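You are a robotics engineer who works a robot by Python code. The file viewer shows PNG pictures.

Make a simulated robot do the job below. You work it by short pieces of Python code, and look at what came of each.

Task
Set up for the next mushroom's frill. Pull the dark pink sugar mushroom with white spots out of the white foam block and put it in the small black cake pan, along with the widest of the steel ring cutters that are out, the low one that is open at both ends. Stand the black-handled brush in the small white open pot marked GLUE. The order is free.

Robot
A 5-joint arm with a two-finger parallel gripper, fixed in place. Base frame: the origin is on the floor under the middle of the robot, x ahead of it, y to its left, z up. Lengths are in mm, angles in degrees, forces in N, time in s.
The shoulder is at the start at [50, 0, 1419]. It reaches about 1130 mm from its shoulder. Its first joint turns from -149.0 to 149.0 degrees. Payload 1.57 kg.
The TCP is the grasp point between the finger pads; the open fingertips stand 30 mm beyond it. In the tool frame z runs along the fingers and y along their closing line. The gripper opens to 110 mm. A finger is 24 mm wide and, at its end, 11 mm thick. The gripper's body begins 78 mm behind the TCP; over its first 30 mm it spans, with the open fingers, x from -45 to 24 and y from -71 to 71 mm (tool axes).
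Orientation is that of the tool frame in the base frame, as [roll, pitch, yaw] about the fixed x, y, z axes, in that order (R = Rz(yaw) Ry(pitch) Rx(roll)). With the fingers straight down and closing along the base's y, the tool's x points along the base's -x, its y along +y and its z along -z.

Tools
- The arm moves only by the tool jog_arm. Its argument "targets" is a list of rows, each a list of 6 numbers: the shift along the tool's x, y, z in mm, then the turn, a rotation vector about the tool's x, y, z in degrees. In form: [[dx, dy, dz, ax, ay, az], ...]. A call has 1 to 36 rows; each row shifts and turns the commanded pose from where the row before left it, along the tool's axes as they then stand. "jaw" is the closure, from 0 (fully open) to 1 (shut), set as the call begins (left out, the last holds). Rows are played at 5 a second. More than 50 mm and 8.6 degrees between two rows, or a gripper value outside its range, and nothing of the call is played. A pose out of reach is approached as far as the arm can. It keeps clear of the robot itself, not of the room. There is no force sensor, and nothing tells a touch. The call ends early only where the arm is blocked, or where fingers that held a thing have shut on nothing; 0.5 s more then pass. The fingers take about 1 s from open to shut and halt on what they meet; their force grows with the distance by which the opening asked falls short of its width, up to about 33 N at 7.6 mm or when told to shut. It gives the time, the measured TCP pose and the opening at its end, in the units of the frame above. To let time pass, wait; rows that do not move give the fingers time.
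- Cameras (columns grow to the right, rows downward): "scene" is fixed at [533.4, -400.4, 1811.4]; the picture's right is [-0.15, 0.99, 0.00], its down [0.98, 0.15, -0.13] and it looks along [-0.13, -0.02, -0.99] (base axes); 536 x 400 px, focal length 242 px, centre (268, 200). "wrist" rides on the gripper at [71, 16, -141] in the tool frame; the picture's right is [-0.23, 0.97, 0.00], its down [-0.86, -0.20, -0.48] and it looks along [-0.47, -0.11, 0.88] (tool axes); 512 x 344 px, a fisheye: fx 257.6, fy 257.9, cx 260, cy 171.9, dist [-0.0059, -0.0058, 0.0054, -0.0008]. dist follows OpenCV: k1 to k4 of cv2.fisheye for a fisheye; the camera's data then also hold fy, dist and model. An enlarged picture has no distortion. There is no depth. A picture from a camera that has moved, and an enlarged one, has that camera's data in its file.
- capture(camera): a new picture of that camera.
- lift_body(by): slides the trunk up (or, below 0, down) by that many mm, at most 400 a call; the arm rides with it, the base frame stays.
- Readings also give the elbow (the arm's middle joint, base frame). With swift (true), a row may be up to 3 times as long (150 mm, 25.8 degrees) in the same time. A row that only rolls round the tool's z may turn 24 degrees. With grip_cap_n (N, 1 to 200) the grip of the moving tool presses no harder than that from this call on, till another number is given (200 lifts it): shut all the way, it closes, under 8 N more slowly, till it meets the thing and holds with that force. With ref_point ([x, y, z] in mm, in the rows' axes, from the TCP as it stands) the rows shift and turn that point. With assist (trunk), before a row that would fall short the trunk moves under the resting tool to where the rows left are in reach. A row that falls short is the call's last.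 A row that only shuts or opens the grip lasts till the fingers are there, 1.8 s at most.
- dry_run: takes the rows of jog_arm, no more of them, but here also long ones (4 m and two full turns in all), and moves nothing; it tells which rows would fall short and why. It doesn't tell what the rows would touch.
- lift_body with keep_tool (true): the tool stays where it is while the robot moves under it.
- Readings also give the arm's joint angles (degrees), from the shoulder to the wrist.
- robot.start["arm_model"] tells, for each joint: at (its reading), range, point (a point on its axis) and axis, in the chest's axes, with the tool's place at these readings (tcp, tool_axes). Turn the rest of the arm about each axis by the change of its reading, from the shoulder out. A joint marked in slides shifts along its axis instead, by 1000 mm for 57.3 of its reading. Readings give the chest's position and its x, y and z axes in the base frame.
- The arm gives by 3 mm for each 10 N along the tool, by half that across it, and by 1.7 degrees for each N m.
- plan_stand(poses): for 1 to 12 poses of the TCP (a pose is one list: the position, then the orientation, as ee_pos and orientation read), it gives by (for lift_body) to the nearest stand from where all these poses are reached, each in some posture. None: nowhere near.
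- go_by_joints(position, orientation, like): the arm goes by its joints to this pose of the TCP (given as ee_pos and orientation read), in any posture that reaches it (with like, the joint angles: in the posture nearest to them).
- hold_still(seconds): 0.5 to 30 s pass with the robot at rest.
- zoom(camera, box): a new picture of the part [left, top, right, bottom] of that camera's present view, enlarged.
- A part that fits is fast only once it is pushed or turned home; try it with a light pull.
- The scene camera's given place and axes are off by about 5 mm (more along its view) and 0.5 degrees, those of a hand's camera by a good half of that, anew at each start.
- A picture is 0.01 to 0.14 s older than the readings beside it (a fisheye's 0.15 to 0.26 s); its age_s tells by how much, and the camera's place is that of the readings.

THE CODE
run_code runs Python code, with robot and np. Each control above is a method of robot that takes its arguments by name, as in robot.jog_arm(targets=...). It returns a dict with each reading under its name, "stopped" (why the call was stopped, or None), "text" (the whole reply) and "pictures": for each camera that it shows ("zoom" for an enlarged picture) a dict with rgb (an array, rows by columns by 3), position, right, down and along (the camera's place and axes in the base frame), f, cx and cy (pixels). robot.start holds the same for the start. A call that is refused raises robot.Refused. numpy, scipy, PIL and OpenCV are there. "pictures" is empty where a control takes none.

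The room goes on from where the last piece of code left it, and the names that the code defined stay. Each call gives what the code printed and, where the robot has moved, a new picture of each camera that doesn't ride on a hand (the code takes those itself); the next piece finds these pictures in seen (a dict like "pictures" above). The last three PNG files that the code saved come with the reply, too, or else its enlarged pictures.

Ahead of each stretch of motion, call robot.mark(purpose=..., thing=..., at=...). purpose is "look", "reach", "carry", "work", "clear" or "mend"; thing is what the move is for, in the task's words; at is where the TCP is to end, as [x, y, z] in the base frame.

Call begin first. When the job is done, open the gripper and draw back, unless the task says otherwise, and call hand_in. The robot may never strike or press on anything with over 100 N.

Request:
begin()

```text
The code runs in /workdir/runs/start0.
time_s: 0.0
ee_pos: [9.5, -590.2, 1181.6]
orientation: [180.0, 0.0, 179.9]
grip_width: 109.8
joint angles: [93.9, 0.0, 0.0, 4.1, 0.0, -90.0, -94.0]
elbow: [16.3, -487.7, 1419.5]
trunk travel left (down, up): [-914.0, 56.0]
chest position: [-1.2, -0.5, 1420.3]
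chest axes: [[1.0, 0.0002, 0.0002], [-0.0002, 1.0, 0.0], [-0.0002, 0.0, 1.0]]
at 0 s; pictures: scene
```

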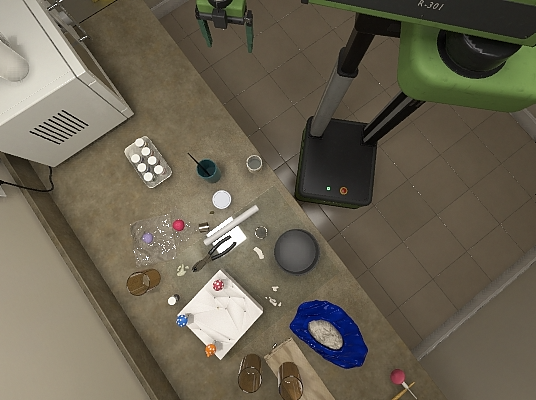

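```python
from PIL import Image
import json
print({k:v for k,v in robot.start.items() if k not in('pictures',)})
print({k:v for k,v in robot.start['pictures']['scene'].items() if k!='rgb'})
def Z(box,name,cam='scene'):
    r=robot.zoom(camera=cam,box=box)
    p=r['pictures']['zoom']
    Image.fromarray(p['rgb']).save(name+'.png')
    print(name,p['rgb'].shape,{k:v for k,v in p.items() if k!='rgb'})
    return p
z1=Z([170,140,280,222],'z1')
z2=Z([170,195,280,277],'z2')
z3=Z([160,265,290,362],'z3')
```

```text
{'stopped': None, 'text': 'time_s: 0.0\nee_pos: [9.5, -590.2, 1181.6]\norientation: [180.0, 0.0, 179.9]\ngrip_width: 109.8\njoint angles: [93.9, 0.0, 0.0, 4.1, 0.0, -90.0, -94.0]\nelbow: [16.3, -487.7, 1419.5]\ntrunk travel left (down, up): [-914.0, 56.0]\nchest position: [-1.2, -0.5, 1420.3]\nchest axes: [[1.0, 0.0002, 0.0002], [-0.0002, 1.0, 0.0], [-0.0002, 0.0, 1.0]]', 'time_s': 0.0, 'ee_pos': [9.5, -590.2, 1181.6], 'orientation': [180.0, 0.0, 179.9], 'grip_width': 109.8, 'joint angles': [93.9, 0.0, 0.0, 4.1, 0.0, -90.0, -94.0], 'elbow': [16.3, -487.7, 1419.5], 'trunk travel left (down, up)': [-914.0, 56.0], 'chest position': [-1.2, -0.5, 1420.3], 'chest axes': [[1.0, 0.0002, 0.0002], [-0.0002, 1.0, 0.0], [-0.0002, 0.0, 1.0]], 'arm_model': {'at': [93.94, 0.0, 0.0, 4.07, 0.0, -90.0, -93.95], 'range': [[-147.0, 147.0], [0.0, 0.0], [0.0, 0.0], [0.0, 22.0], [-164.0, 164.0], [-115.0, 115.0], [-172.0, 172.0]], 'point': [[50.3, 0.0, -109.9], [50.3, 0.0, 0.1], [22.8, -399.0, 0.2], [16.6, -489.8, 0.2], [16.6, -489.8, 0.2], [9.7, -589.6, 0.2], [9.7, -589.6, -64.8]], 'axis': [[-0.0002, 0.0, -1.0], [0.0, 0.0, 0.0], [0.0, 0.0, 0.0], [-0.0687, -0.9976, 0.0], [-0.0687, -0.9976, 0.0], [-0.9976, 0.0687, 0.0003], [-0.0003, 0.0, -1.0]], 'slides': [False, False, False, True, False,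 False, False], 'tcp': [9.6, -589.6, -237.8], 'tool_axes': [[-1.0, -0.0002, 0.0003], [-0.0002, 1.0, 0.0], [-0.0003, 0.0, -1.0]]}}
{'position': array([ 533.4, -400.4, 1811.4]), 'right': array([-0.1474,  0.9891,  0.    ]), 'down': array([ 0.981 ,  0.1462, -0.1276]), 'along': array([-0.1262, -0.0188, -0.9918]), 'f': 242.2, 'cx': 268.0, 'cy': 200.0, 'age_s': 0.113}
z1 (400, 536, 3) {'position': array([ 533.4, -400.4, 1811.4]), 'right': array([-0.1474,  0.9891,  0.    ]), 'down': array([ 0.981 ,  0.1462, -0.1276]), 'along': array([-0.1262, -0.0188, -0.9918]), 'f': 1180.0, 'cx': 477.5, 'cy': 292.6, 'age_s': 0.113}
z2 (400, 536, 3) {'position': array([ 533.4, -400.4, 1811.4]), 'right': array([-0.1474,  0.9891,  0.    ]), 'down': array([ 0.981 ,  0.1462, -0.1276]), 'along': array([-0.1262, -0.0188, -0.9918]), 'f': 1180.0, 'cx': 477.5, 'cy': 24.6, 'age_s': 0.113}
z3 (400, 536, 3) {'position': array([ 533.4, -400.4, 1811.4]), 'right': array([-0.1474,  0.9891,  0.    ]), 'down': array([ 0.981 ,  0.1462, -0.1276]), 'along': array([-0.1262, -0.0188, -0.9918]), 'f': 998.4, 'cx': 445.3, 'cy': -268.0, 'age_s': 0.113}
at 0 s; pictures: z1.png, z2.png, z3.png
```

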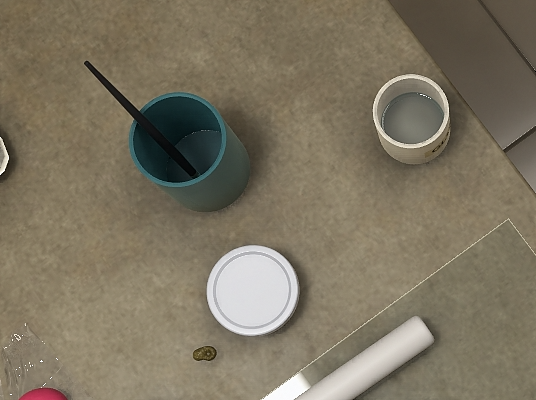

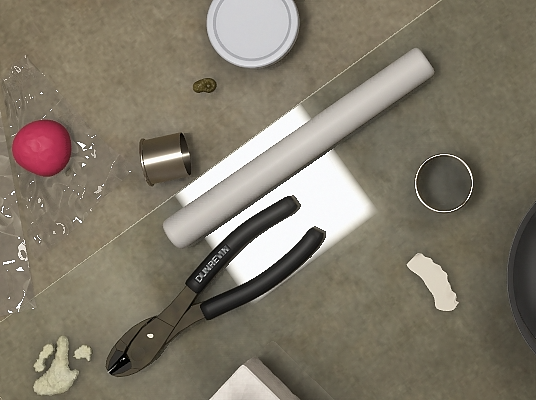

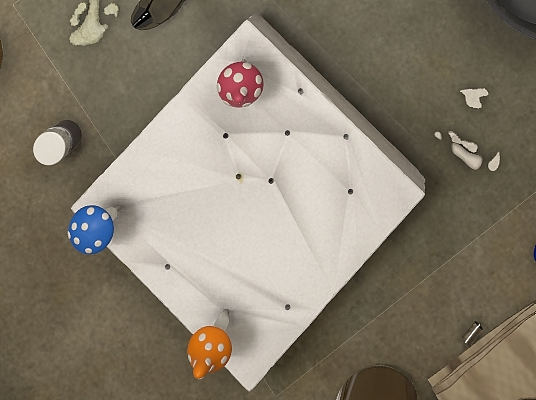

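```python
z4=Z([245,210,335,277],'z4')
z5=Z([100,120,220,210],'z5')
z6=Z([220,290,440,400],'z6')
```

```text
z4 (400, 536, 3) {'position': array([ 533.4, -400.4, 1811.4]), 'right': array([-0.1474,  0.9891,  0.    ]), 'down': array([ 0.981 ,  0.1462, -0.1276]), 'along': array([-0.1262, -0.0188, -0.9918]), 'f': 1442.2, 'cx': 137.0, 'cy': -59.1, 'age_s': 0.113}
z5 (400, 536, 3) {'position': array([ 533.4, -400.4, 1811.4]), 'right': array([-0.1474,  0.9891,  0.    ]), 'down': array([ 0.981 ,  0.1462, -0.1276]), 'along': array([-0.1262, -0.0188, -0.9918]), 'f': 1076.3, 'cx': 748.0, 'cy': 355.6, 'age_s': 0.113}
z6 (400, 536, 3) {'position': array([ 533.4, -400.4, 1811.4]), 'right': array([-0.1474,  0.9891,  0.    ]), 'down': array([ 0.981 ,  0.1462, -0.1276]), 'along': array([-0.1262, -0.0188, -0.9918]), 'f': 590.0, 'cx': 116.9, 'cy': -87.3, 'age_s': 0.113}
at 0 s; pictures: z4.png, z5.png, z6.png
```

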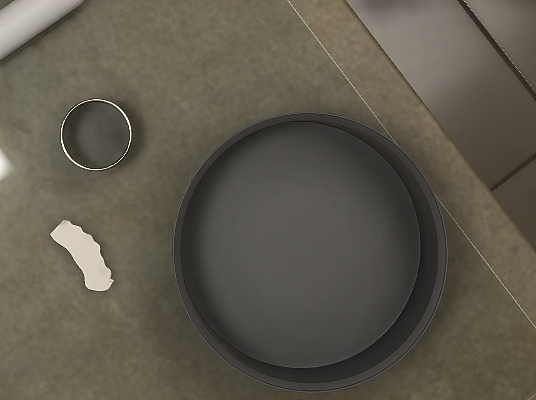

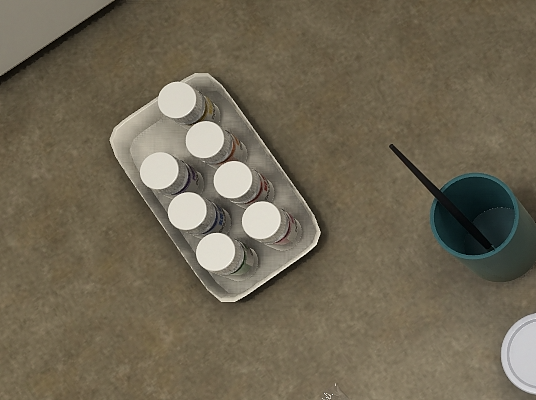

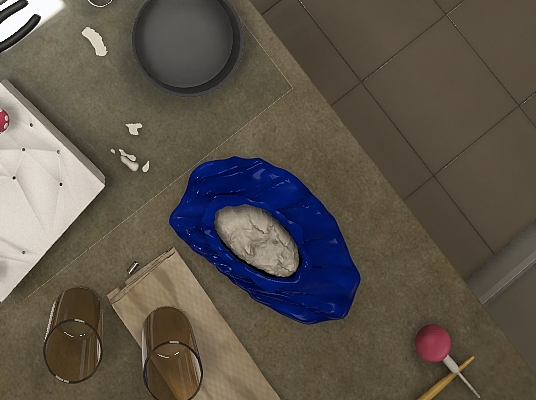

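```python
z7=Z([196,268,241,302],'z7')
z8=Z([110,200,220,310],'z8')
r=robot.capture(camera='wrist');w=r['pictures']['wrist'];Image.fromarray(w['rgb']).save('w0.png');print({k:v for k,v in w.items() if k!='rgb'})
```

```text
z7 (400, 536, 3) {'position': array([ 533.4, -400.4, 1811.4]), 'right': array([-0.1474,  0.9891,  0.    ]), 'down': array([ 0.981 ,  0.1462, -0.1276]), 'along': array([-0.1262, -0.0188, -0.9918]), 'f': 2848.9, 'cx': 850.4, 'cy': -800.0, 'age_s': 0.113}
z8 (400, 536, 3) {'position': array([ 533.4, -400.4, 1811.4]), 'right': array([-0.1474,  0.9891,  0.    ]), 'down': array([ 0.981 ,  0.1462, -0.1276]), 'along': array([-0.1262, -0.0188, -0.9918]), 'f': 880.6, 'cx': 642.5, 'cy': 0.0, 'age_s': 0.113}
{'position': array([ -61.9, -574.1, 1321.8]), 'right': array([2.267e-01, 9.739e-01, 2.000e-04]), 'down': array([ 0.8548, -0.1991,  0.4791]), 'along': array([ 0.4668, -0.1084, -0.8777]), 'f': 257.6, 'cx': 260.0, 'cy': 171.9, 'fy': 257.9, 'dist': array([-0.0059, -0.0058,  0.0054, -0.0008]), 'model': 'fisheye', 'age_s': 0.23}
at 0 s; pictures: z7.png, z8.png, w0.png
```

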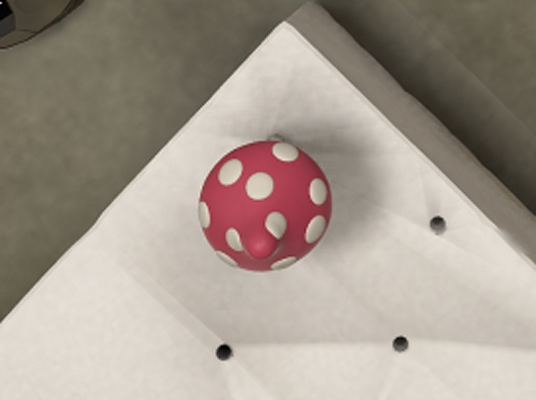

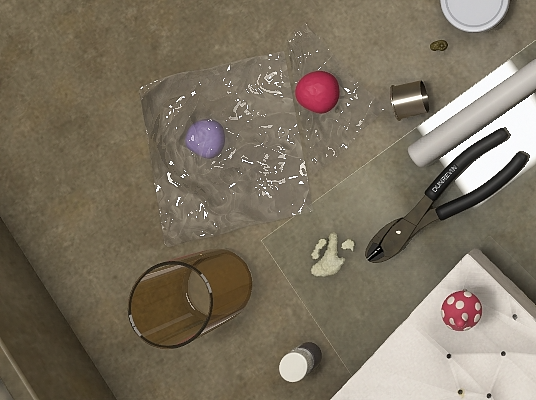

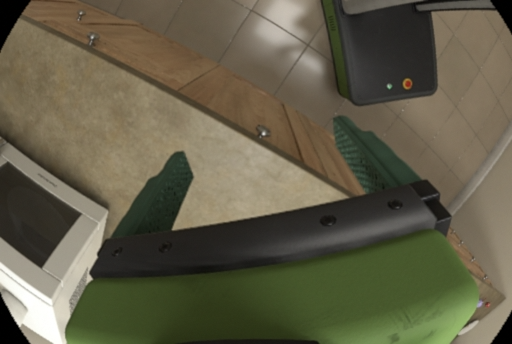

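```python
import cv2
from scipy.spatial.transform import Rotation as Rot
def ray(p,u,v):
    if p.get('model')=='fisheye':
        K=np.array([[p['f'],0,p['cx']],[0,p['fy'],p['cy']],[0,0,1]],float)
        x,y=cv2.fisheye.undistortPoints(np.array([[[u,v]]],float),K,np.array(p['dist'],float))[0,0]
    else:
        x=(u-p['cx'])/p['f'];y=(v-p['cy'])/p.get('fy',p['f'])
    d=x*np.array(p['right'])+y*np.array(p['down'])+np.array(p['along'])
    return np.array(p['position'],float),d/np.linalg.norm(d)
def atz(p,u,v,z):
    o,d=ray(p,u,v);return o+d*(z-o[2])/d[2]
def proj(p,X):
    X=np.atleast_2d(X)-np.array(p['position'])
    c=np.stack([X@np.array(p['right']),X@np.array(p['down']),X@np.array(p['along'])],1)
    if p.get('model')=='fisheye':
        K=np.array([[p['f'],0,p['cx']],[0,p['fy'],p['cy']],[0,0,1]],float)
        return cv2.fisheye.distortPoints((c[:,:2]/c[:,2:])[None],K,np.array(p['dist'],float))[0]
    return np.stack([c[:,0]/c[:,2]*p['f']+p['cx'],c[:,1]/c[:,2]*p.get('fy',p['f'])+p['cy']],1)
def tri(obs):
    A=np.zeros((3,3));b=np.zeros(3);rs=[ray(*o) for o in obs]
    for o,d in rs:
        M=np.eye(3)-np.outer(d,d);A+=M;b+=M@o
    X=np.linalg.solve(A,b)
    return X,[float(np.linalg.norm(np.cross(X-o,d))) for o,d in rs]
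np.set_printoptions(precision=1,suppress=True)
w0=w
wa=Z([20,0,270,168],'wa','wrist')
wb=Z([0,130,200,264],'wb','wrist')
za=Z([60,0,300,180],'za')
print(robot.jog_arm.__doc__)
print([a for a in dir(robot) if not a.startswith('_')])
```

```text
wa (512, 512, 3) {'position': array([ -61.9, -574.1, 1321.8]), 'right': array([0.2, 1. , 0. ]), 'down': array([ 0.9, -0.2,  0.5]), 'along': array([ 0.5, -0.1, -0.9]), 'f': 233.8, 'cx': 501.1, 'cy': 501.1, 'age_s': 0.23}
wb (512, 512, 3) {'position': array([ -61.9, -574.1, 1321.8]), 'right': array([0.2, 1. , 0. ]), 'down': array([ 0.9, -0.2,  0.5]), 'along': array([ 0.5, -0.1, -0.9]), 'f': 336.6, 'cx': 591.9, 'cy': 195.6, 'age_s': 0.23}
za (400, 536, 3) {'position': array([ 533.4, -400.4, 1811.4]), 'right': array([-0.1,  1. ,  0. ]), 'down': array([ 1. ,  0.1, -0.1]), 'along': array([-0.1, -0. , -1. ]), 'f': 538.1, 'cx': 463.6, 'cy': 444.4, 'age_s': 0.113}
None
['Refused', 'start']
at 0 s; pictures: wa.png, wb.png, za.png
```

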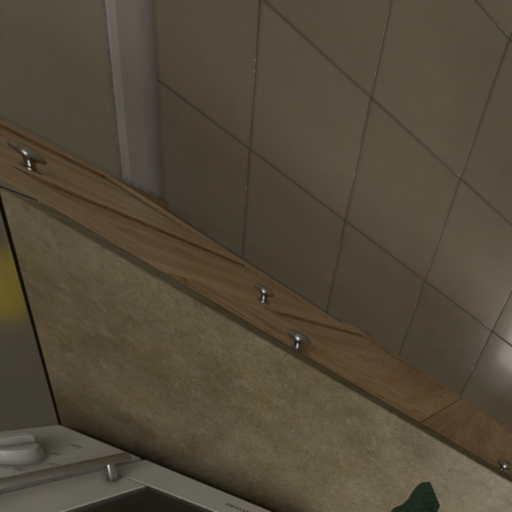

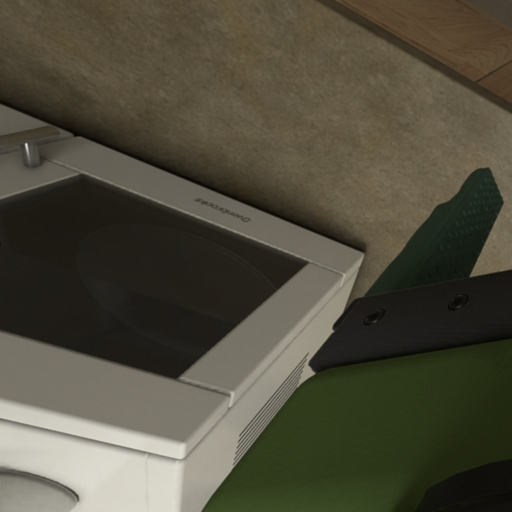

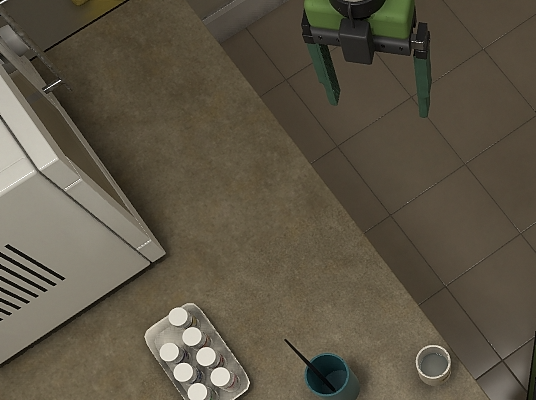

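```python
np.set_printoptions(precision=3,suppress=True)
print(tri([(wb,365,253),(za,166,254)]))
print(tri([(wb,184,452),(za,47,162)]))
# counter edge
for z in (820,850,880,900,920):
    a=atz(za,187,0,z);b=atz(za,490,397,z)
    d=(b-a)/np.linalg.norm(b-a);n=np.array([-d[1],d[0],0])
    print(z,a,b,[(atz(*q,z)-a)@n for q in [(wb,512,113),(wb,322,0),(wa,35,205),(wa,424,432)]])
```

```text
(array([ 167.671, -976.042,  924.61 ]), [2.503163148716683, 2.5031631487168364])
(array([ 176.072, -985.213, 1178.726]), [3.6566575833499404, 3.656657583350048])
820 [ -429.133 -1125.111   820.   ] [ 311.124 -383.365  820.   ] [np.float64(-46.759285994710936), np.float64(-42.83237540718671), np.float64(-44.47484753919878), np.float64(-48.18675023541883)]
850 [ -400.007 -1103.181   850.   ] [ 317.85  -383.881  850.   ] [np.float64(-31.108737567533776), np.float64(-27.41659644518637), np.float64(-28.96087375065325), np.float64(-32.45086118006064)]
880 [ -370.88  -1081.251   880.   ] [ 324.576 -384.396  880.   ] [np.float64(-15.458189140356705), np.float64(-12.000817483186186), np.float64(-13.44689996210781), np.float64(-16.714972124702545)]
900 [ -351.463 -1066.631   900.   ] [ 329.06 -384.74  900.  ] [np.float64(-5.024490188905273), np.float64(-1.7236315085192078), np.float64(-3.1042507697441026), np.float64(-6.224379421130441)]
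920 [ -332.045 -1052.011   920.   ] [ 333.544 -385.084  920.   ] [np.float64(5.409208762546182), np.float64(8.553554466147604), np.float64(7.238398422619407), np.float64(4.266213282441661)]
at 0 s; pictures: none, as the robot has not moved
```

```python
np.set_printoptions(precision=1,suppress=True)
for n,p,u,v,zs in [('glue rim',z1,412,111,(940,955,970)),('glue base',z1,417,130,(908,)),('cup rim',z1,178,140,(990,1005,1020)),('cup base',z1,207,168,(908,)),('brush top',z1,87,64,(1050,1080,1110)),('cutter',z4,96,134,(910,930)),('pan rim',z4,310,252,(940,955)),('pan floor',z4,300,245,(912,)),('mush',z7,265,205,(950,1000,1030)),('mush hole',z7,277,138,(940,960))]:
    print(n,[atz(p,u,v,z) for z in zs])
zc=Z([188,214,224,241],'zc')
zd=Z([243,219,279,246],'zd')
ze=Z([178,145,232,185],'ze')
```

```text
glue rim [array([ 292.3, -486.6,  940. ]), array([ 296.4, -485.1,  955. ]), array([ 300.6, -483.7,  970. ])]
glue base [array([ 298. , -483.5,  908. ])]
cup rim [array([ 351.8, -643.6,  990. ]), array([ 355.1, -639.1, 1005. ]), array([ 358.4, -634.7, 1020. ])]
cup base [array([ 352.4, -641.4,  908. ])]
brush top [array([ 322.8, -695.2, 1050. ]), array([ 331.1, -683.6, 1080. ]), array([ 339.4, -672. , 1110. ])]
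cutter [array([ 541.7, -424.8,  910. ]), array([ 541.6, -424.3,  930. ])]
pan rim [array([ 591.3, -288.1,  940. ]), array([ 590.3, -290. ,  955. ])]
pan floor [array([ 589.9, -291.1,  912. ])]
mush [array([ 741.2, -542. ,  950. ]), array([ 729.2, -533.8, 1000. ]), array([ 721.9, -528.9, 1030. ])]
mush hole [array([ 724.3, -543.5,  940. ]), array([ 719.9, -540.2,  960. ])]
zc (400, 536, 3) {'position': array([ 533.4, -400.4, 1811.4]), 'right': array([-0.1,  1. ,  0. ]), 'down': array([ 1. ,  0.1, -0.1]), 'along': array([-0.1, -0. , -1. ]), 'f': 3587.5, 'cx': 1186.5, 'cy': -207.4, 'age_s': 0.113}
zd (400, 536, 3) {'position': array([ 533.4, -400.4, 1811.4]), 'right': array([-0.1,  1. ,  0. ]), 'down': array([ 1. ,  0.1, -0.1]), 'along': array([-0.1, -0. , -1. ]), 'f': 3587.5, 'cx': 371.7, 'cy': -281.5, 'age_s': 0.113}
ze (400, 536, 3) {'position': array([ 533.4, -400.4, 1811.4]), 'right': array([-0.1,  1. ,  0. ]), 'down': array([ 1. ,  0.1, -0.1]), 'along': array([-0.1, -0. , -1. ]), 'f': 2403.7, 'cx': 893.3, 'cy': 547.4, 'age_s': 0.113}
at 0 s; pictures: zc.png, zd.png, ze.png
```

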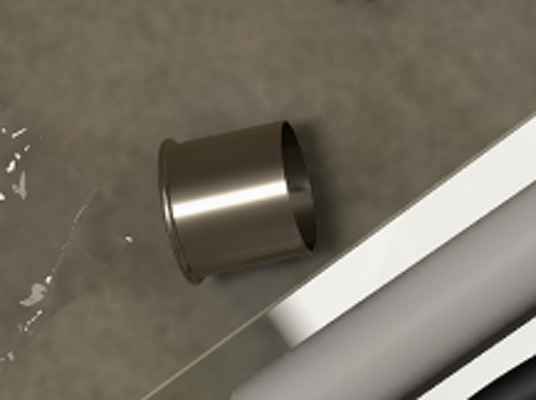

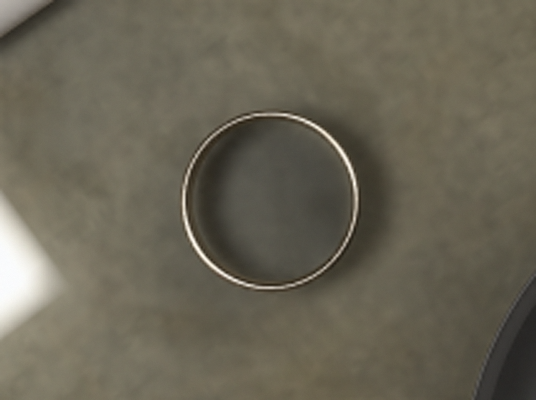

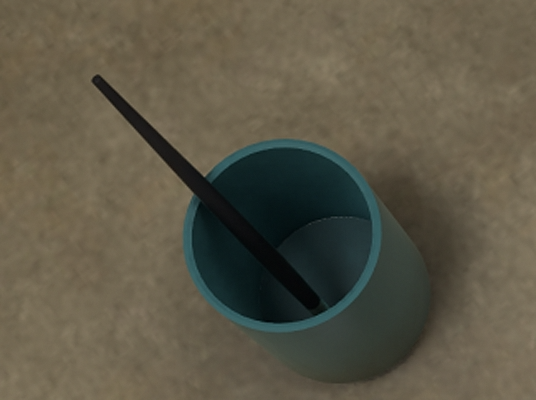

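```python
for rows in ([[0,0,50,0,0,0]],[[0,0,200,0,0,0]],[[-300,-50,0,0,0,0],[0,0,0,0,30,0]]):
    print(robot.dry_run(targets=rows)['text']);print()
print(robot.plan_stand(poses=[[330,-680,1070,180,0,180],[540,-424,935,180,0,180]])['text'])
print(robot.plan_stand(poses=[[330,-680,1070,180,0,180]])['text'])
zf=Z([262,332,298,359],'zf')
zg=Z([236,149,272,176],'zg')
zh=Z([360,340,440,400],'zh')
```

```text
would fall short: row 1 (row 1: the arm can't take that pose from this posture; short by 49.0 mm and 0.0 degrees; the last pose is in reach with the trunk moved by -50.0 mm; with assist the robot looks for a place from which the rows are in reach)

would fall short: row 1 (row 1: the arm can't take that pose from this posture; short by 199.0 mm and 0.0 degrees; the last pose is in reach with the trunk moved by -200.0 mm; with assist the robot looks for a place from which the rows are in reach)

would fall short: row 2 (row 2: the arm can't take that pose from this posture; short by 1.0 mm and 26.0 degrees; no clear posture reaches the last pose from here; it does with the tool turned by [0.0, -30.0, 0.0] degrees about the base axes; with assist the robot looks for a place from which the rows are in reach)

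by: None
by: None
zf (400, 536, 3) {'position': array([ 533.4, -400.4, 1811.4]), 'right': array([-0.1,  1. ,  0. ]), 'down': array([ 1. ,  0.1, -0.1]), 'along': array([-0.1, -0. , -1. ]), 'f': 3587.5, 'cx': 90.2, 'cy': -1955.6, 'age_s': 0.113}
zg (400, 536, 3) {'position': array([ 533.4, -400.4, 1811.4]), 'right': array([-0.1,  1. ,  0. ]), 'down': array([ 1. ,  0.1, -0.1]), 'along': array([-0.1, -0. , -1. ]), 'f': 3587.5, 'cx': 475.4, 'cy': 755.6, 'age_s': 0.113}
zh (400, 536, 3) {'position': array([ 533.4, -400.4, 1811.4]), 'right': array([-0.1,  1. ,  0. ]), 'down': array([ 1. ,  0.1, -0.1]), 'along': array([-0.1, -0. , -1. ]), 'f': 1614.4, 'cx': -612.0, 'cy': -933.3, 'age_s': 0.113}
at 0 s; pictures: scene, zf.png, zg.png, zh.png
```

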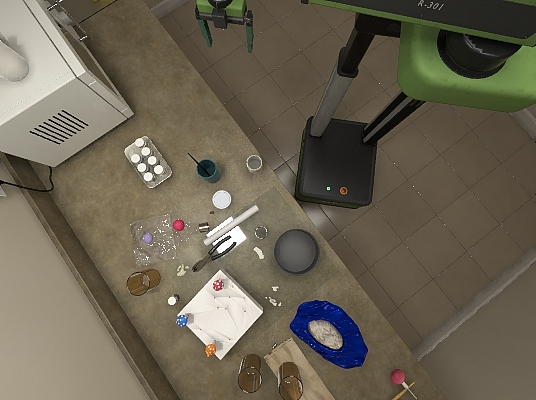

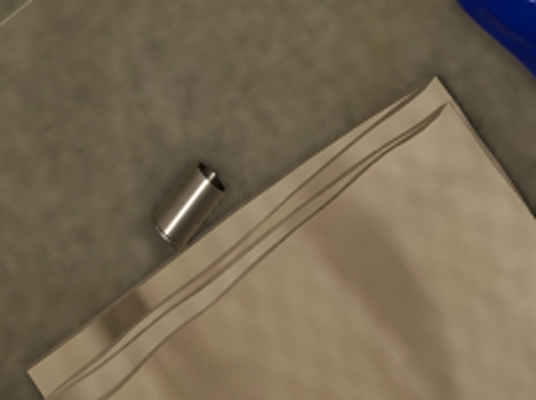

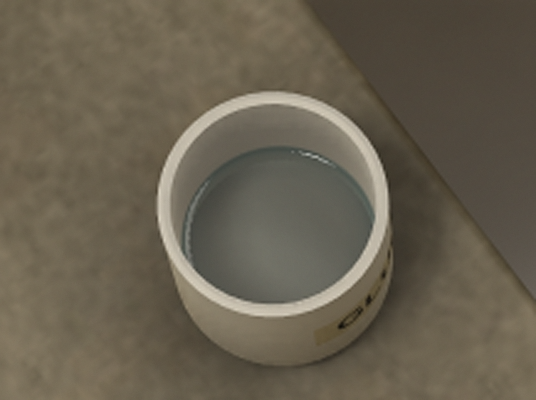

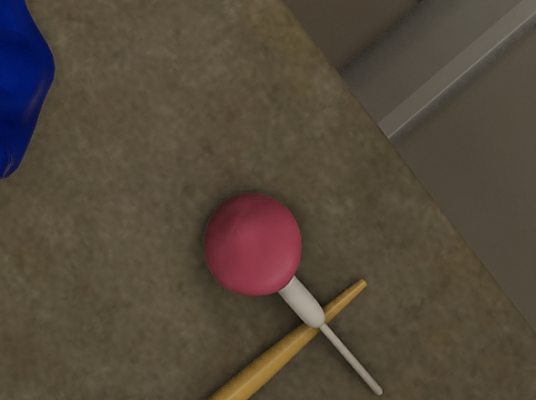

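```python
L=238.0
S={'r':robot.start}
def Rof(o): return Rot.from_euler('xyz',o,degrees=True)
def down(yaw): return Rof([180,0,yaw])
def cur(): return np.array(S['r']['ee_pos'],float),Rof(S['r']['orientation'])
def show(r):
    S['r']=r
    print({k:r[k] for k in('time_s','ee_pos','orientation','grip_width','joint angles','chest position','stopped')})
def rows_to(xy,R1=None,step=42,ang=7.5,nmin=1):
    p0,R0=cur()
    if R1 is None:R1=R0
    wz=p0[2]-R0.apply([0,0,L])[2]
    rv=(R0.inv()*R1).as_rotvec()
    for n in range(nmin,37):
        t=np.linspace(0,1,n+1);s=0.4*t+0.6*(3*t**2-2*t**3)
        Rs=[R0*Rot.from_rotvec(rv*k) for k in s]
        Ps=[np.r_[p0[:2]+(np.array(xy[:2])-p0[:2])*k,wz+R.apply([0,0,L])[2]] for k,R in zip(s,Rs)]
        rows=[np.r_[Rs[i].inv().apply(Ps[i+1]-Ps[i]),np.degrees((Rs[i].inv()*Rs[i+1]).as_rotvec())] for i in range(n)]
        if max(np.linalg.norm(r[:3]) for r in rows)<=step and max(np.linalg.norm(r[3:]) for r in rows)<=ang: break
    return [[float(x) for x in r] for r in rows]
def move(xy,R1=None,width=None,**kw):
    k={a:kw.pop(a) for a in('step','ang','nmin') if a in kw}
    rows=rows_to(xy,R1,**k)
    t=robot.dry_run(targets=rows)['text']
    if 'would fall short' in t: raise Exception(t)
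    if width is not None: kw['jaw']=1-width/110
    r=robot.jog_arm(targets=rows,**kw);show(r);return r
def lift_to(z):
    r=robot.lift_body(by=float(z-cur()[0][2]));show(r);return r
def W(name,scale=2):
    w=robot.capture(camera='wrist')['pictures']['wrist']
    Image.fromarray(w['rgb']).resize((512*scale,344*scale),Image.LANCZOS).save(name+'.png');return w
print(robot.dry_run(targets=rows_to([250,-657],down(219)))['text'])
robot.mark(purpose='reach',thing='black-handled brush',at=[333,-680,1040])
move([250,-657],down(219),width=50)
w1=W('w1')
```

```text
every row is in reach
{'time_s': 2.1, 'ee_pos': [251.6, -656.2, 1181.6], 'orientation': [179.6, 0.0, -140.9], 'grip_width': 50.4, 'joint angles': [72.9, 0.0, 0.0, 9.5, -0.3, -90.3, -111.9], 'chest position': [-1.1, -0.6, 1420.3], 'stopped': None}
at 2 s; pictures: scene, w1.png
```

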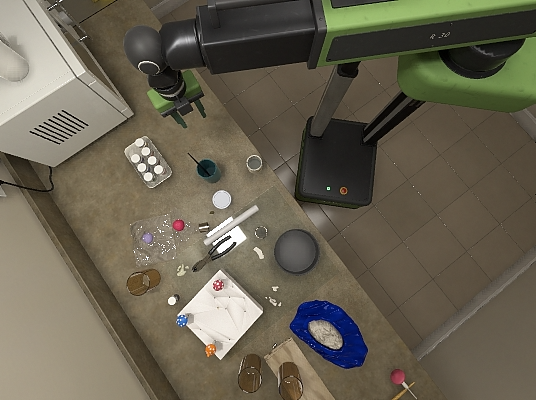

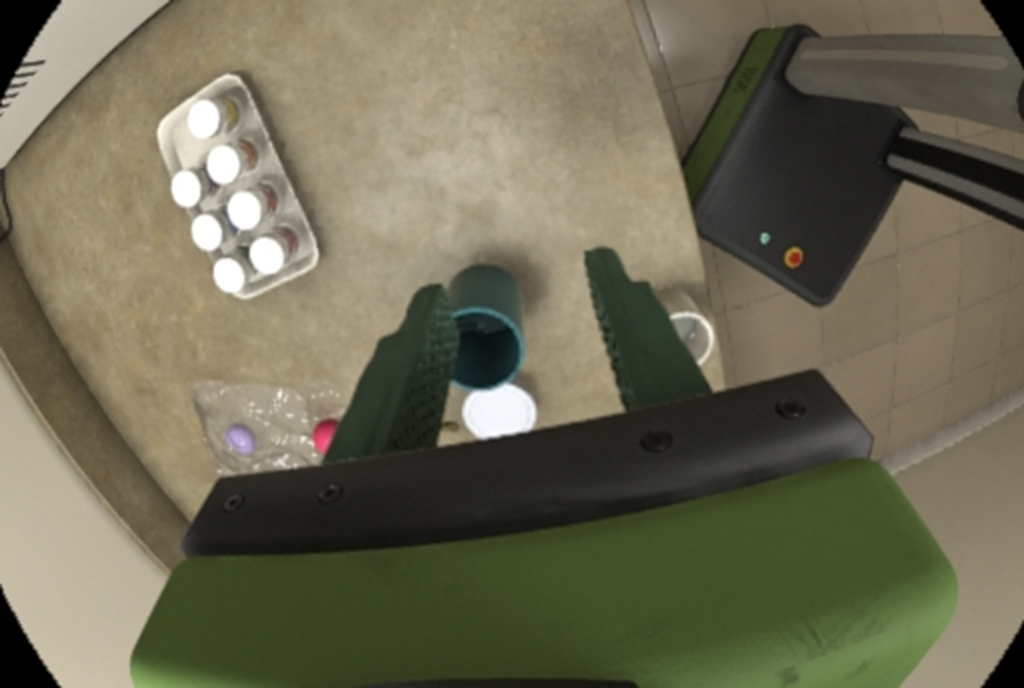

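```python
def Z(box,name,cam='scene',gain=None):
    p=robot.zoom(camera=cam,box=box)['pictures']['zoom']
    im=p['rgb']
    if gain: im=(255*(im/255.)**gain).astype(np.uint8)
    Image.fromarray(im).save(name+'.png');return p
w1a=Z([198,122,288,212],'w1a','wrist',0.7)
w1b=Z([305,125,385,205],'w1b','wrist')
w1c=Z([60,30,185,155],'w1c','wrist')
```

```text
at 2 s; pictures: w1a.png, w1b.png, w1c.png
```

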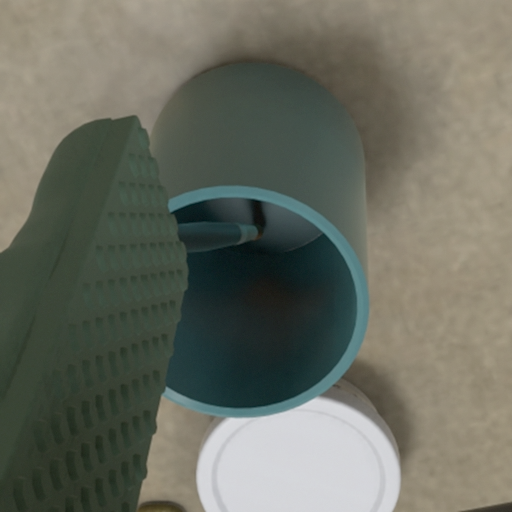

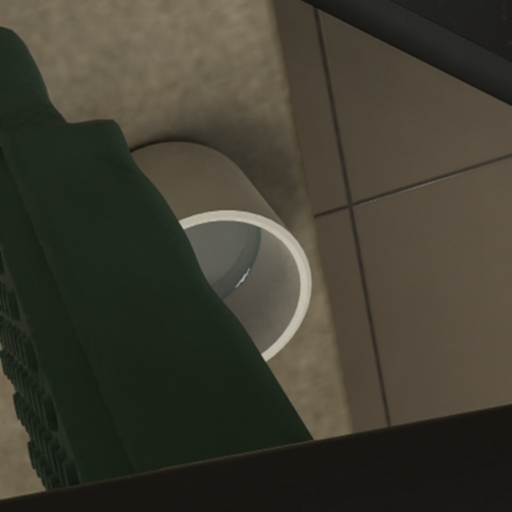

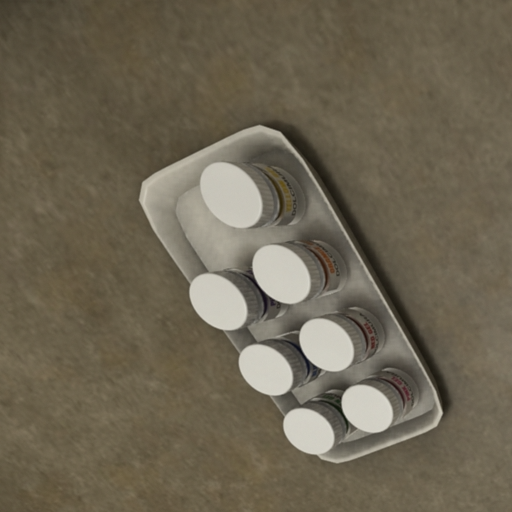

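```python
from scipy.optimize import least_squares
def fitcirc(obs,x0,fixz=None):
    def res(x):
        z=x[2] if fixz is None else fixz
        return [np.linalg.norm(atz(p,u,v,z)[:2]-x[:2])-x[3] for p,pts in obs for u,v in pts]
    s=least_squares(res,x0);return s.x,np.array(s.fun)
cup_s=(ze,[(282,139),(183,238),(381,232),(283,332),(352,165),(213,305)])
cup_w1=(w1a,[(240,186),(369,300),(245,417),(170,199),(165,397),(335,222),(337,381)])
print('cup',*fitcirc([cup_s,cup_w1],[353,-642,995,34]))
pot_s=(zg,[(273,91),(157,205),(390,203),(274,317)])
pot_w1=(w1b,[(225,210),(311,283),(267,361),(180,222),(285,230)])
print('pot',*fitcirc([pot_s,pot_w1],[297,-484,960,28]))
for a,b in [((232,195),(177,100)),((282,273),(205,140)),((219,300),(159,171)),((327,345),(233,180)),((266,369),(188,212)),((368,408),(262,220)),((309,431),(216,252))]:
    print(tri([(w1c,*a),(z5,*b)]))
def plane(p,a,b):
    o,d1=ray(p,*a);_,d2=ray(p,*b);n=np.cross(d1,d2);n/=np.linalg.norm(n);return n,n@o
def line_at(pls,z):
    A=np.array([n[:2] for n,c in pls]);b=np.array([c-n[2]*z for n,c in pls]);return np.r_[np.linalg.lstsq(A,b,rcond=None)[0],z]
pl_s=plane(ze,(97,78),(318,305));pl_1=plane(w1a,(180,238),(256,233))
for z in (912,930,950,995,1030,1050,1070): 
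    X=line_at([pl_s,pl_1],z);print(X,proj(ze,X),proj(w1a,X))
```

```text
cup [ 355.6 -637.5 1010.4   33.7] [ 0.1  0.7 -0.4  0.3 -0.3  0.2 -0.4  0.2 -0.3 -0.7 -0.5  0.9  0.3]
pot [ 300.5 -484.7  968.3   27.8] [ 0.5  0.1  0.6  0.   0.2 -0.4 -0.3 -0.4 -0.3]
(array([ 287.9, -903.9,  969.9]), [2.2263172033420484, 2.2263172033419942])
(array([ 316.6, -876. ,  967.6]), [1.9167799166910555, 1.9167799166911035])
(array([ 347.4, -907.3,  966.4]), [2.5157740645235522, 2.5157740645235904])
(array([ 345.9, -846.6,  967.6]), [1.8670428405378194, 1.8670428405377073])
(array([ 377. , -877.8,  965.8]), [1.9520263146465275, 1.9520263146467485])
(array([ 374.5, -817.6,  966.3]), [1.703168788376802, 1.7031687883766802])
(array([ 405.8, -848.2,  966.3]), [2.075302357939967, 2.075302357939994])
[ 379.  -622.1  912. ] [[377.3 366. ]] [[270.5 232. ]]
[ 373.2 -629.6  930. ] [[350.3 338.2]] [[253.5 233.1]]
[ 366.7 -637.8  950. ] [[318.9 306. ]] [[232.8 234.5]]
[ 352.  -656.4  995. ] [[243.3 228.3]] [[176.9 238.1]]
[ 340.7 -670.8 1030. ] [[179.  162.2]] [[121.8 241.8]]
[ 334.2 -679.1 1050. ] [[139.8 122. ]] [[ 83.9 244.2]]
[ 327.7 -687.3 1070. ] [[98.7 79.7]] [[ 40.2 247.1]]
at 2 s; pictures: none, as the robot has not moved
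```

```python
robot.mark(purpose='reach',thing='black-handled brush',at=[337,-675,1048])
move([337.5,-675],down(232),width=40,nmin=3)
w2=W('w2')
c=proj(w2,[345,-660,1010])[0];print(c)
w2a=Z([int(c[0]-50),int(c[1]-55),int(c[0]+50),int(c[1]+45)],'w2a','wrist',0.7)
c=proj(w2,[300,-485,950])[0];print(c)
w2b=Z([int(c[0]-35),int(c[1]-35),int(c[0]+35),int(c[1]+35)],'w2b','wrist')
```

```text
{'time_s': 3.3, 'ee_pos': [335.9, -676.5, 1181.4], 'orientation': [-179.5, -0.1, -128.0], 'grip_width': 40.2, 'joint angles': [67.0, 0.0, 0.0, 12.1, 0.2, -89.4, -119.0], 'chest position': [-1.4, -0.5, 1420.3], 'stopped': None}
[267.8 115.2]
[364.8 151.9]
at 3 s; pictures: scene, w2.png, w2a.png, w2b.png
```

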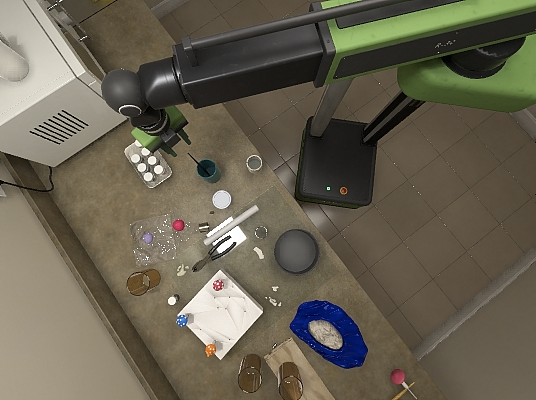

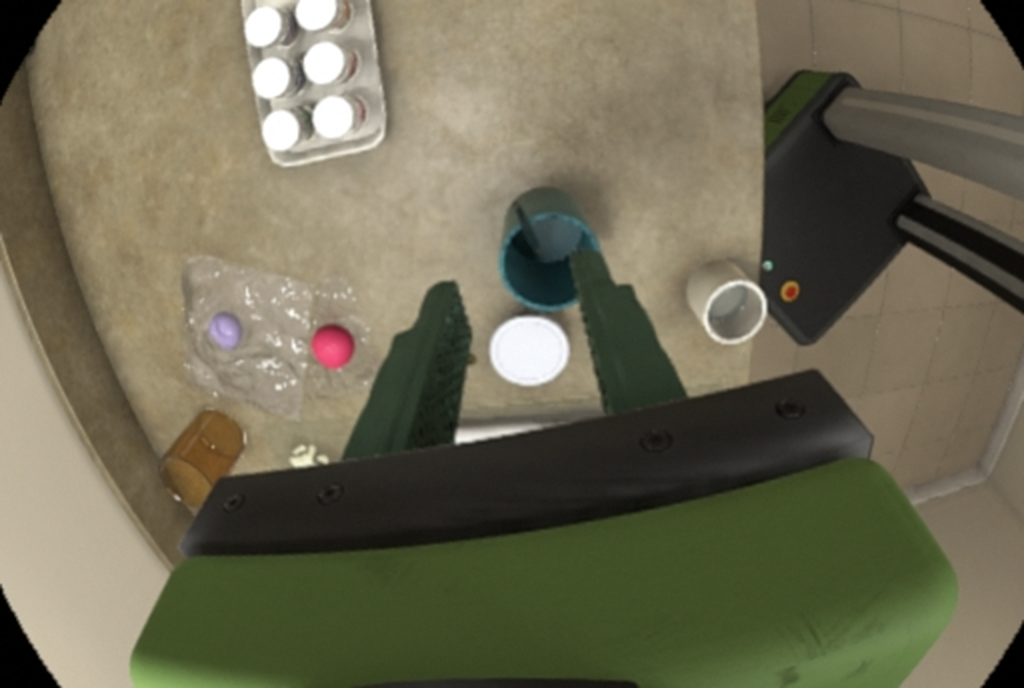

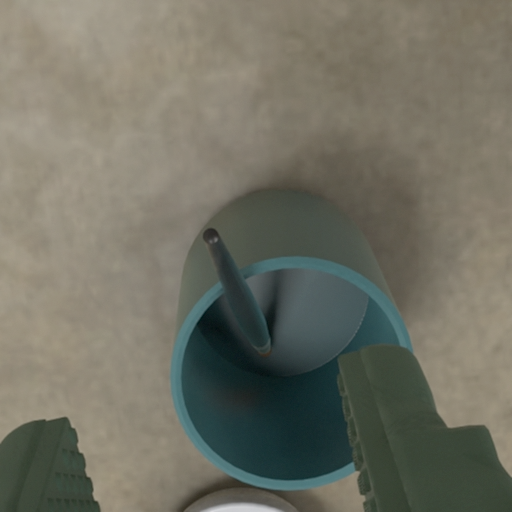

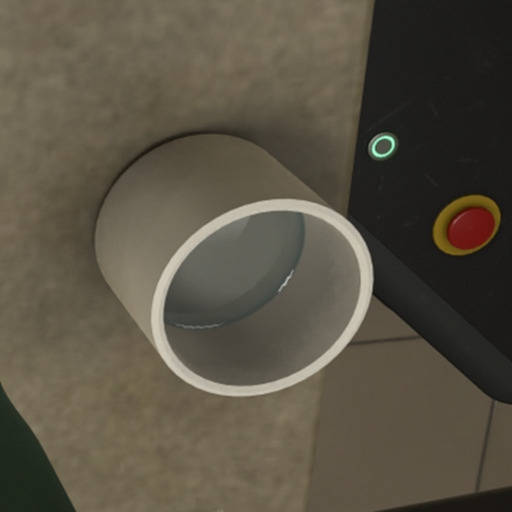

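```python
print('top',tri([(w2a,211,236),(ze,97,79)]))
print('tip',tri([(w2a,265,351),(w1a,261,233)]))
for z in (915,950,1010,1070): print(z,proj(w2a,line_at([pl_s,pl_1],z)))
cup_w2=(w2a,[(292,257),(171,375),(290,490),(205,292),(205,458),(380,290)])
pot_w2=(w2b,[(285,199),(373,280),(243,396),(152,315),(188,243),(342,350),(350,220),(175,373)])
print('cup',*fitcirc([cup_s,cup_w1,cup_w2],[353,-642,995,34]))
print('cup wrist only',*fitcirc([cup_w1,cup_w2],[353,-642,995,34]))
print('pot',*fitcirc([pot_s,pot_w1,pot_w2],[297,-484,960,28]))
print('pot wrist only',*fitcirc([pot_w1,pot_w2],[297,-484,960,28]))
print('pot base',*fitcirc([(w2b,[(210,134),(150,151),(110,190),(96,235),(250,143)]),(zg,[(290,366),(230,348),(350,345)]),(w1b,[(175,142),(135,150),(215,152)])],[297,-484,910,28]))
print('cup base',*fitcirc([(w2a,[(282,188),(230,202),(335,204)]),(ze,[(345,383),(400,362),(428,318)]),(w1a,[(255,61),(190,82),(325,88)])],[355,-637,910,33]))
```

```text
top (array([ 327.8, -687.6, 1071. ]), [0.06693803435008831, 0.06693803435019344])
tip (array([ 377.1, -626.8,  918.5]), [1.1373528153733512, 1.137352815373305])
915 [[272.3 358.6]]
950 [[263.6 340.5]]
1010 [[243.6 299. ]]
1070 [[212.8 235.2]]
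cup [ 355.7 -637.6 1010.2   33.7] [ 0.2  0.6 -0.3  0.1 -0.1 -0.  -0.5  0.3 -0.2 -0.8 -0.5  1.   0.4 -0.2
  0.1 -0.4  0.6  0.3 -0.6]
cup wrist only [ 356.6 -637.  1008.    33.8] [-0.6 -0.   0.  -0.7 -0.   0.7  0.3  0.2  0.  -0.6  0.8  0.1 -0.2]
pot [ 300.7 -484.8  967.8   27.8] [ 0.9  0.   0.8 -0.2  0.1  0.1  0.3 -0.6 -0.1  0.1 -0.7 -0.2  0.3 -0.3
 -0.7  0.1  0.2]
pot wrist only [ 301.  -484.2  966.7   27.7] [ 0.1  0.2  0.4 -0.5 -0.   0.4 -0.4 -0.2  0.2 -0.3 -0.5  0.5  0.1]
pot base [ 301.  -484.5  913.2   26.4] [ 0.1  0.1  0.4  0.6  0.3 -0.2 -0.8  0.3 -0.4 -0.4 -0. ]
cup base [ 356.2 -637.6  922.1   33.8] [ 0.4  0.8 -0.3 -0.3  0.2  0.1  0.2 -1.  -0. ]
at 3 s; pictures: none, as the robot has not moved
```

```python
lift_to(1048)
w3=W('w3')
w3a=Z([205,95,325,215],'w3a','wrist',0.7)
```

```text
{'time_s': 5.3, 'ee_pos': [337.3, -675.5, 1047.9], 'orientation': [-179.5, -0.1, -128.1], 'grip_width': 40.2, 'joint angles': [67.0, 0.0, 0.0, 12.2, 0.2, -89.5, -118.9], 'chest position': [0.0, -0.3, 1286.0], 'stopped': None}
at 5 s; pictures: scene, w3.png, w3a.png
```

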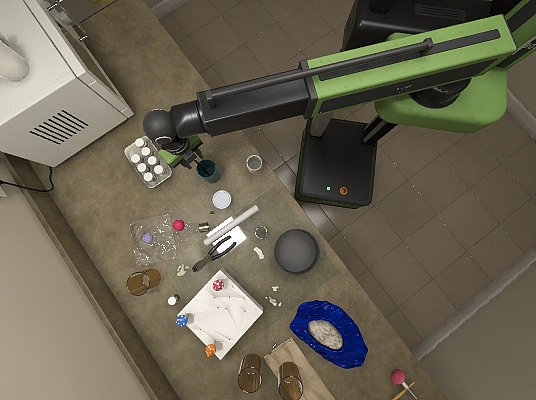

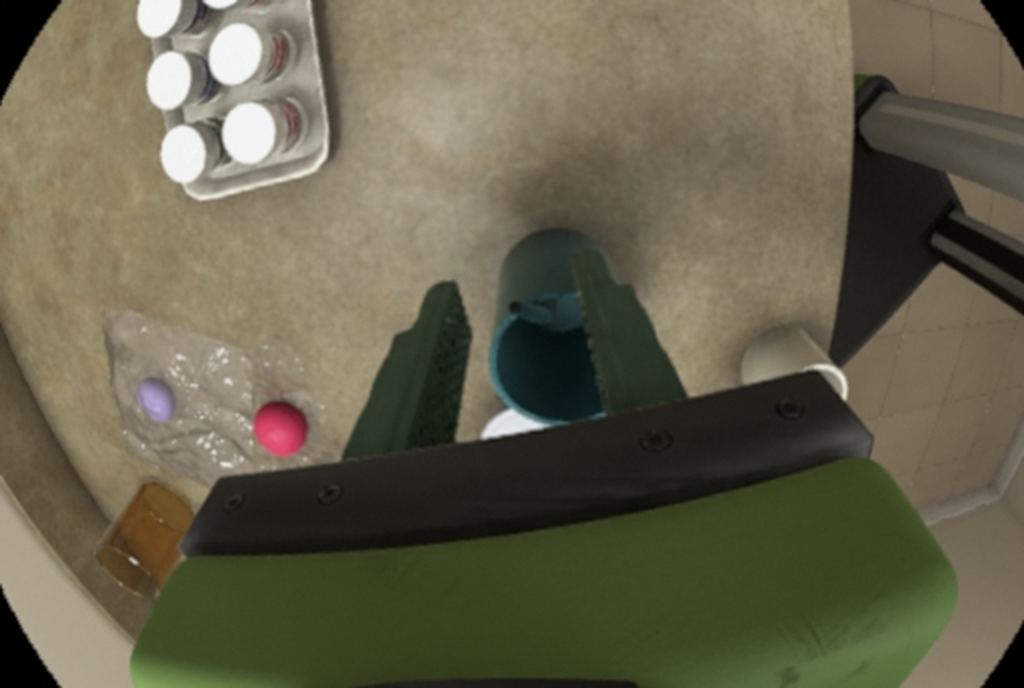

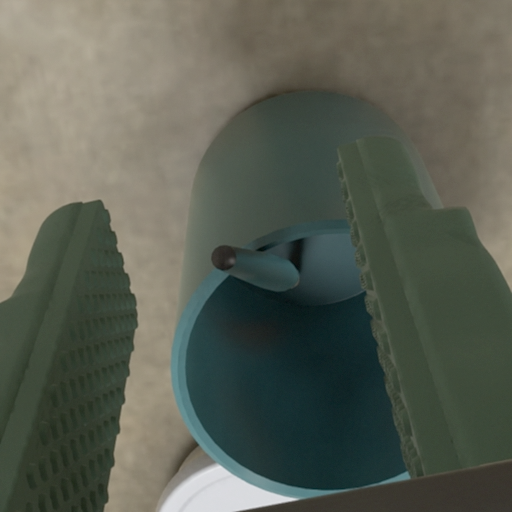

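```python
print(tri([(w3a,223,258),(w2a,211,236),(ze,97,79)]))
def grip(width=0,cap=None,n=1):
    kw={} if cap is None else {'grip_cap_n':cap}
    r=robot.jog_arm(targets=[[0]*6]*n,jaw=1-width/110,**kw);show(r);return r
grip(0,12)
w4a=Z([205,95,325,215],'w4a','wrist',0.7)
s4=Z([178,145,232,185],'s4')
```

```text
(array([ 326.8, -687.9, 1067.8]), [1.8937654397556347, 1.782583932991316, 0.7956064899010294])
{'time_s': 8.4, 'ee_pos': [337.2, -675.0, 1048.4], 'orientation': [-179.5, -0.2, -128.1], 'grip_width': 5.9, 'joint angles': [67.0, 0.0, 0.0, 12.1, 0.1, -89.4, -119.0], 'chest position': [0.0, -0.3, 1286.1], 'stopped': None}
at 8 s; pictures: scene, w4a.png, s4.png
```

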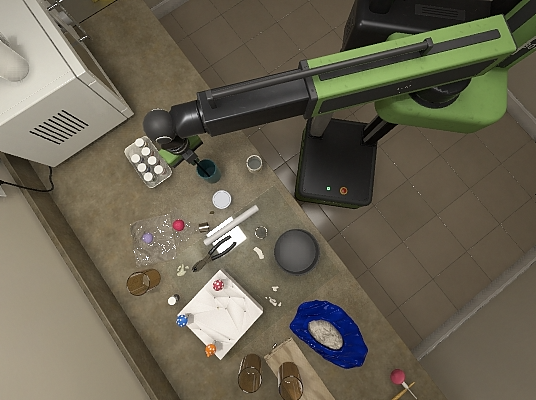

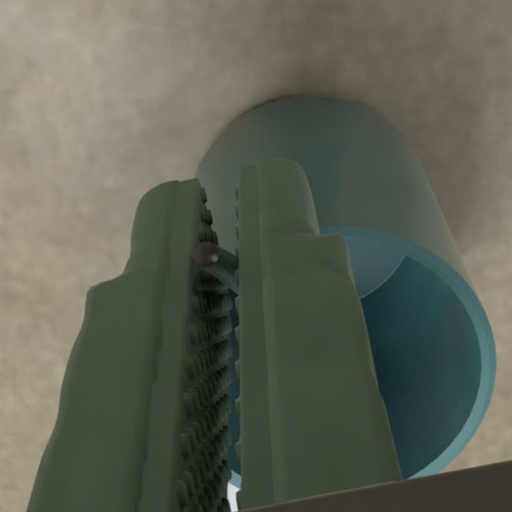

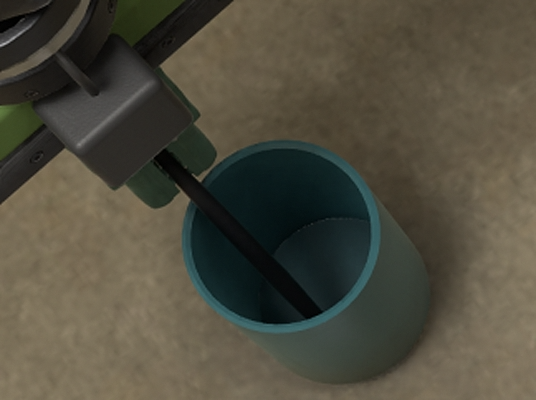

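```python
robot.mark(purpose='carry',thing='black-handled brush',at=[270,-522,1050])
lift_to(1168)
w5=W('w5')
s5=Z([160,115,250,182],'s5')
w5a=Z([225,105,305,185],'w5a','wrist',0.7)
```

```text
{'time_s': 10.3, 'ee_pos': [337.8, -674.8, 1168.7], 'orientation': [-179.5, -0.2, -128.1], 'grip_width': 5.9, 'joint angles': [67.1, 0.0, 0.0, 12.1, 0.1, -89.4, -119.0], 'chest position': [0.5, 0.6, 1406.2], 'stopped': None}
at 10 s; pictures: scene, w5.png, s5.png, w5a.png
```

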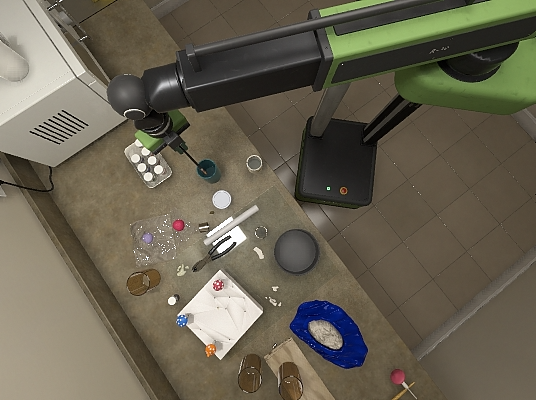

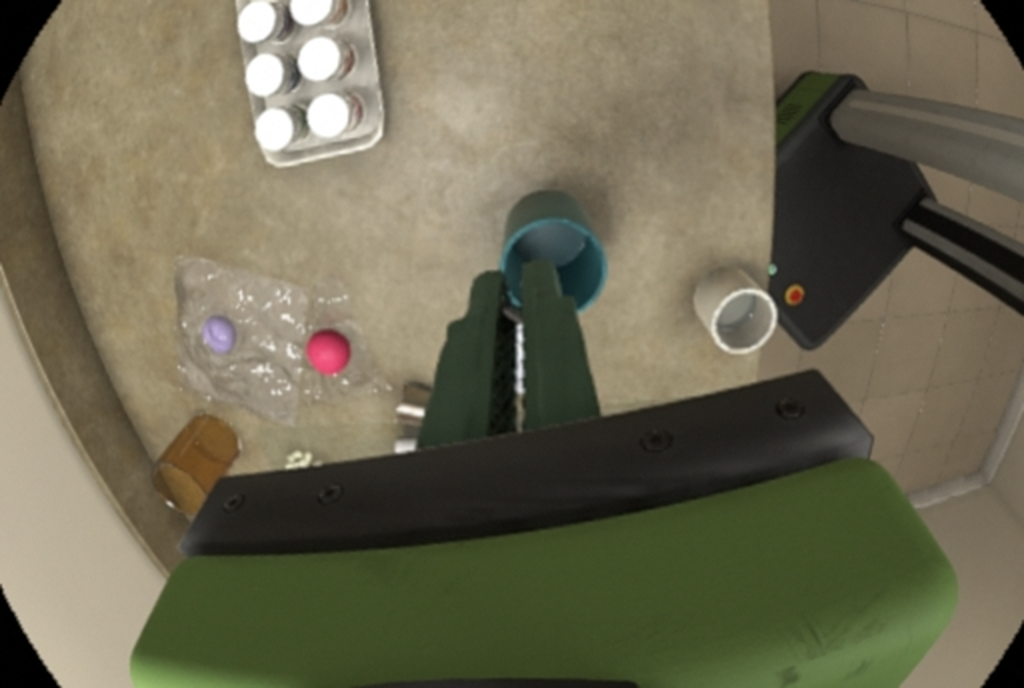

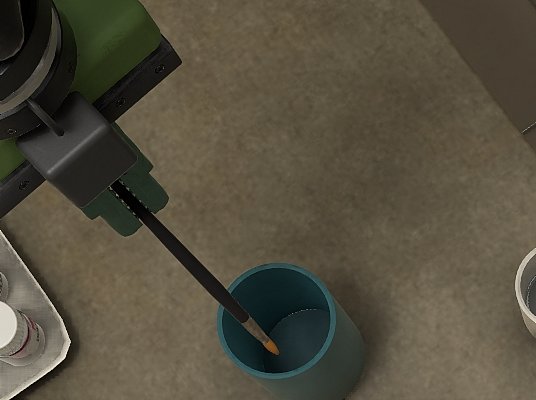

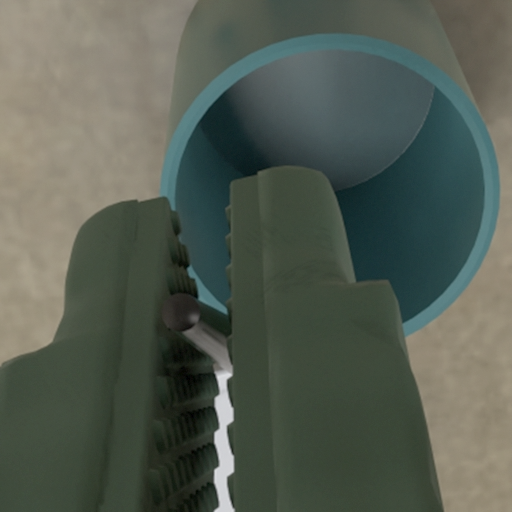

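```python
p,R=cur()
s5b=Z([185,150,221,177],'s5b')
for z in (1030,1035,1038,1042): 
    X=atz(s5,278,354,z);print(X,R.inv().apply(X-p))
for z in (1189,1191): 
    X=atz(w5a,180,312,z);print('top',X,R.inv().apply(X-p))
print('top before',atz(w4a,205,253,1070))
```

```text
[ 379.4 -627.8 1030. ] [-63.1  -2.6 138.5]
[ 380.4 -626.4 1035. ] [-64.9  -2.5 133.5]
[ 381.  -625.5 1038. ] [-65.9  -2.5 130.5]
[ 381.8 -624.3 1042. ] [-67.3  -2.4 126.5]
top [ 325.8 -690.5 1189. ] [ 19.9  -0.4 -20.2]
top [ 325. -691. 1191.] [ 20.7  -0.2 -22.2]
top before [ 324.4 -690.6 1070. ]
at 10 s; pictures: s5b.png
```

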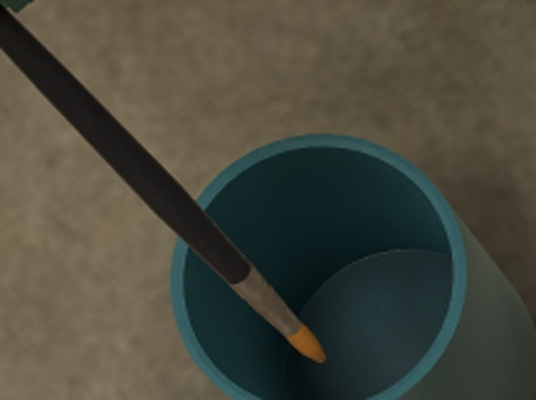

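```python
robot.mark(purpose='carry',thing='black-handled brush',at=[267,-522,1049])
move([267.2,-521.6],down(232),step=36)
s6=Z([205,115,277,169+10],'s6')
p,R=cur();tipT=np.array([-65.5,-2.3,131.5]);print(p+R.apply(tipT),proj(s6,p+R.apply(tipT)))
w6a=Z([225,85,315,175],'w6a','wrist')
```

```text
{'time_s': 12.2, 'ee_pos': [264.3, -523.6, 1167.4], 'orientation': [179.8, 0.0, -128.1], 'grip_width': 5.9, 'joint angles': [67.6, 0.0, 0.0, 2.6, -0.1, -90.1, -119.5], 'chest position': [0.5, 0.5, 1406.1], 'stopped': None}
[ 306.2 -473.2 1035.9] [[363.9 276.3]]
at 12 s; pictures: scene, s6.png, w6a.png
```

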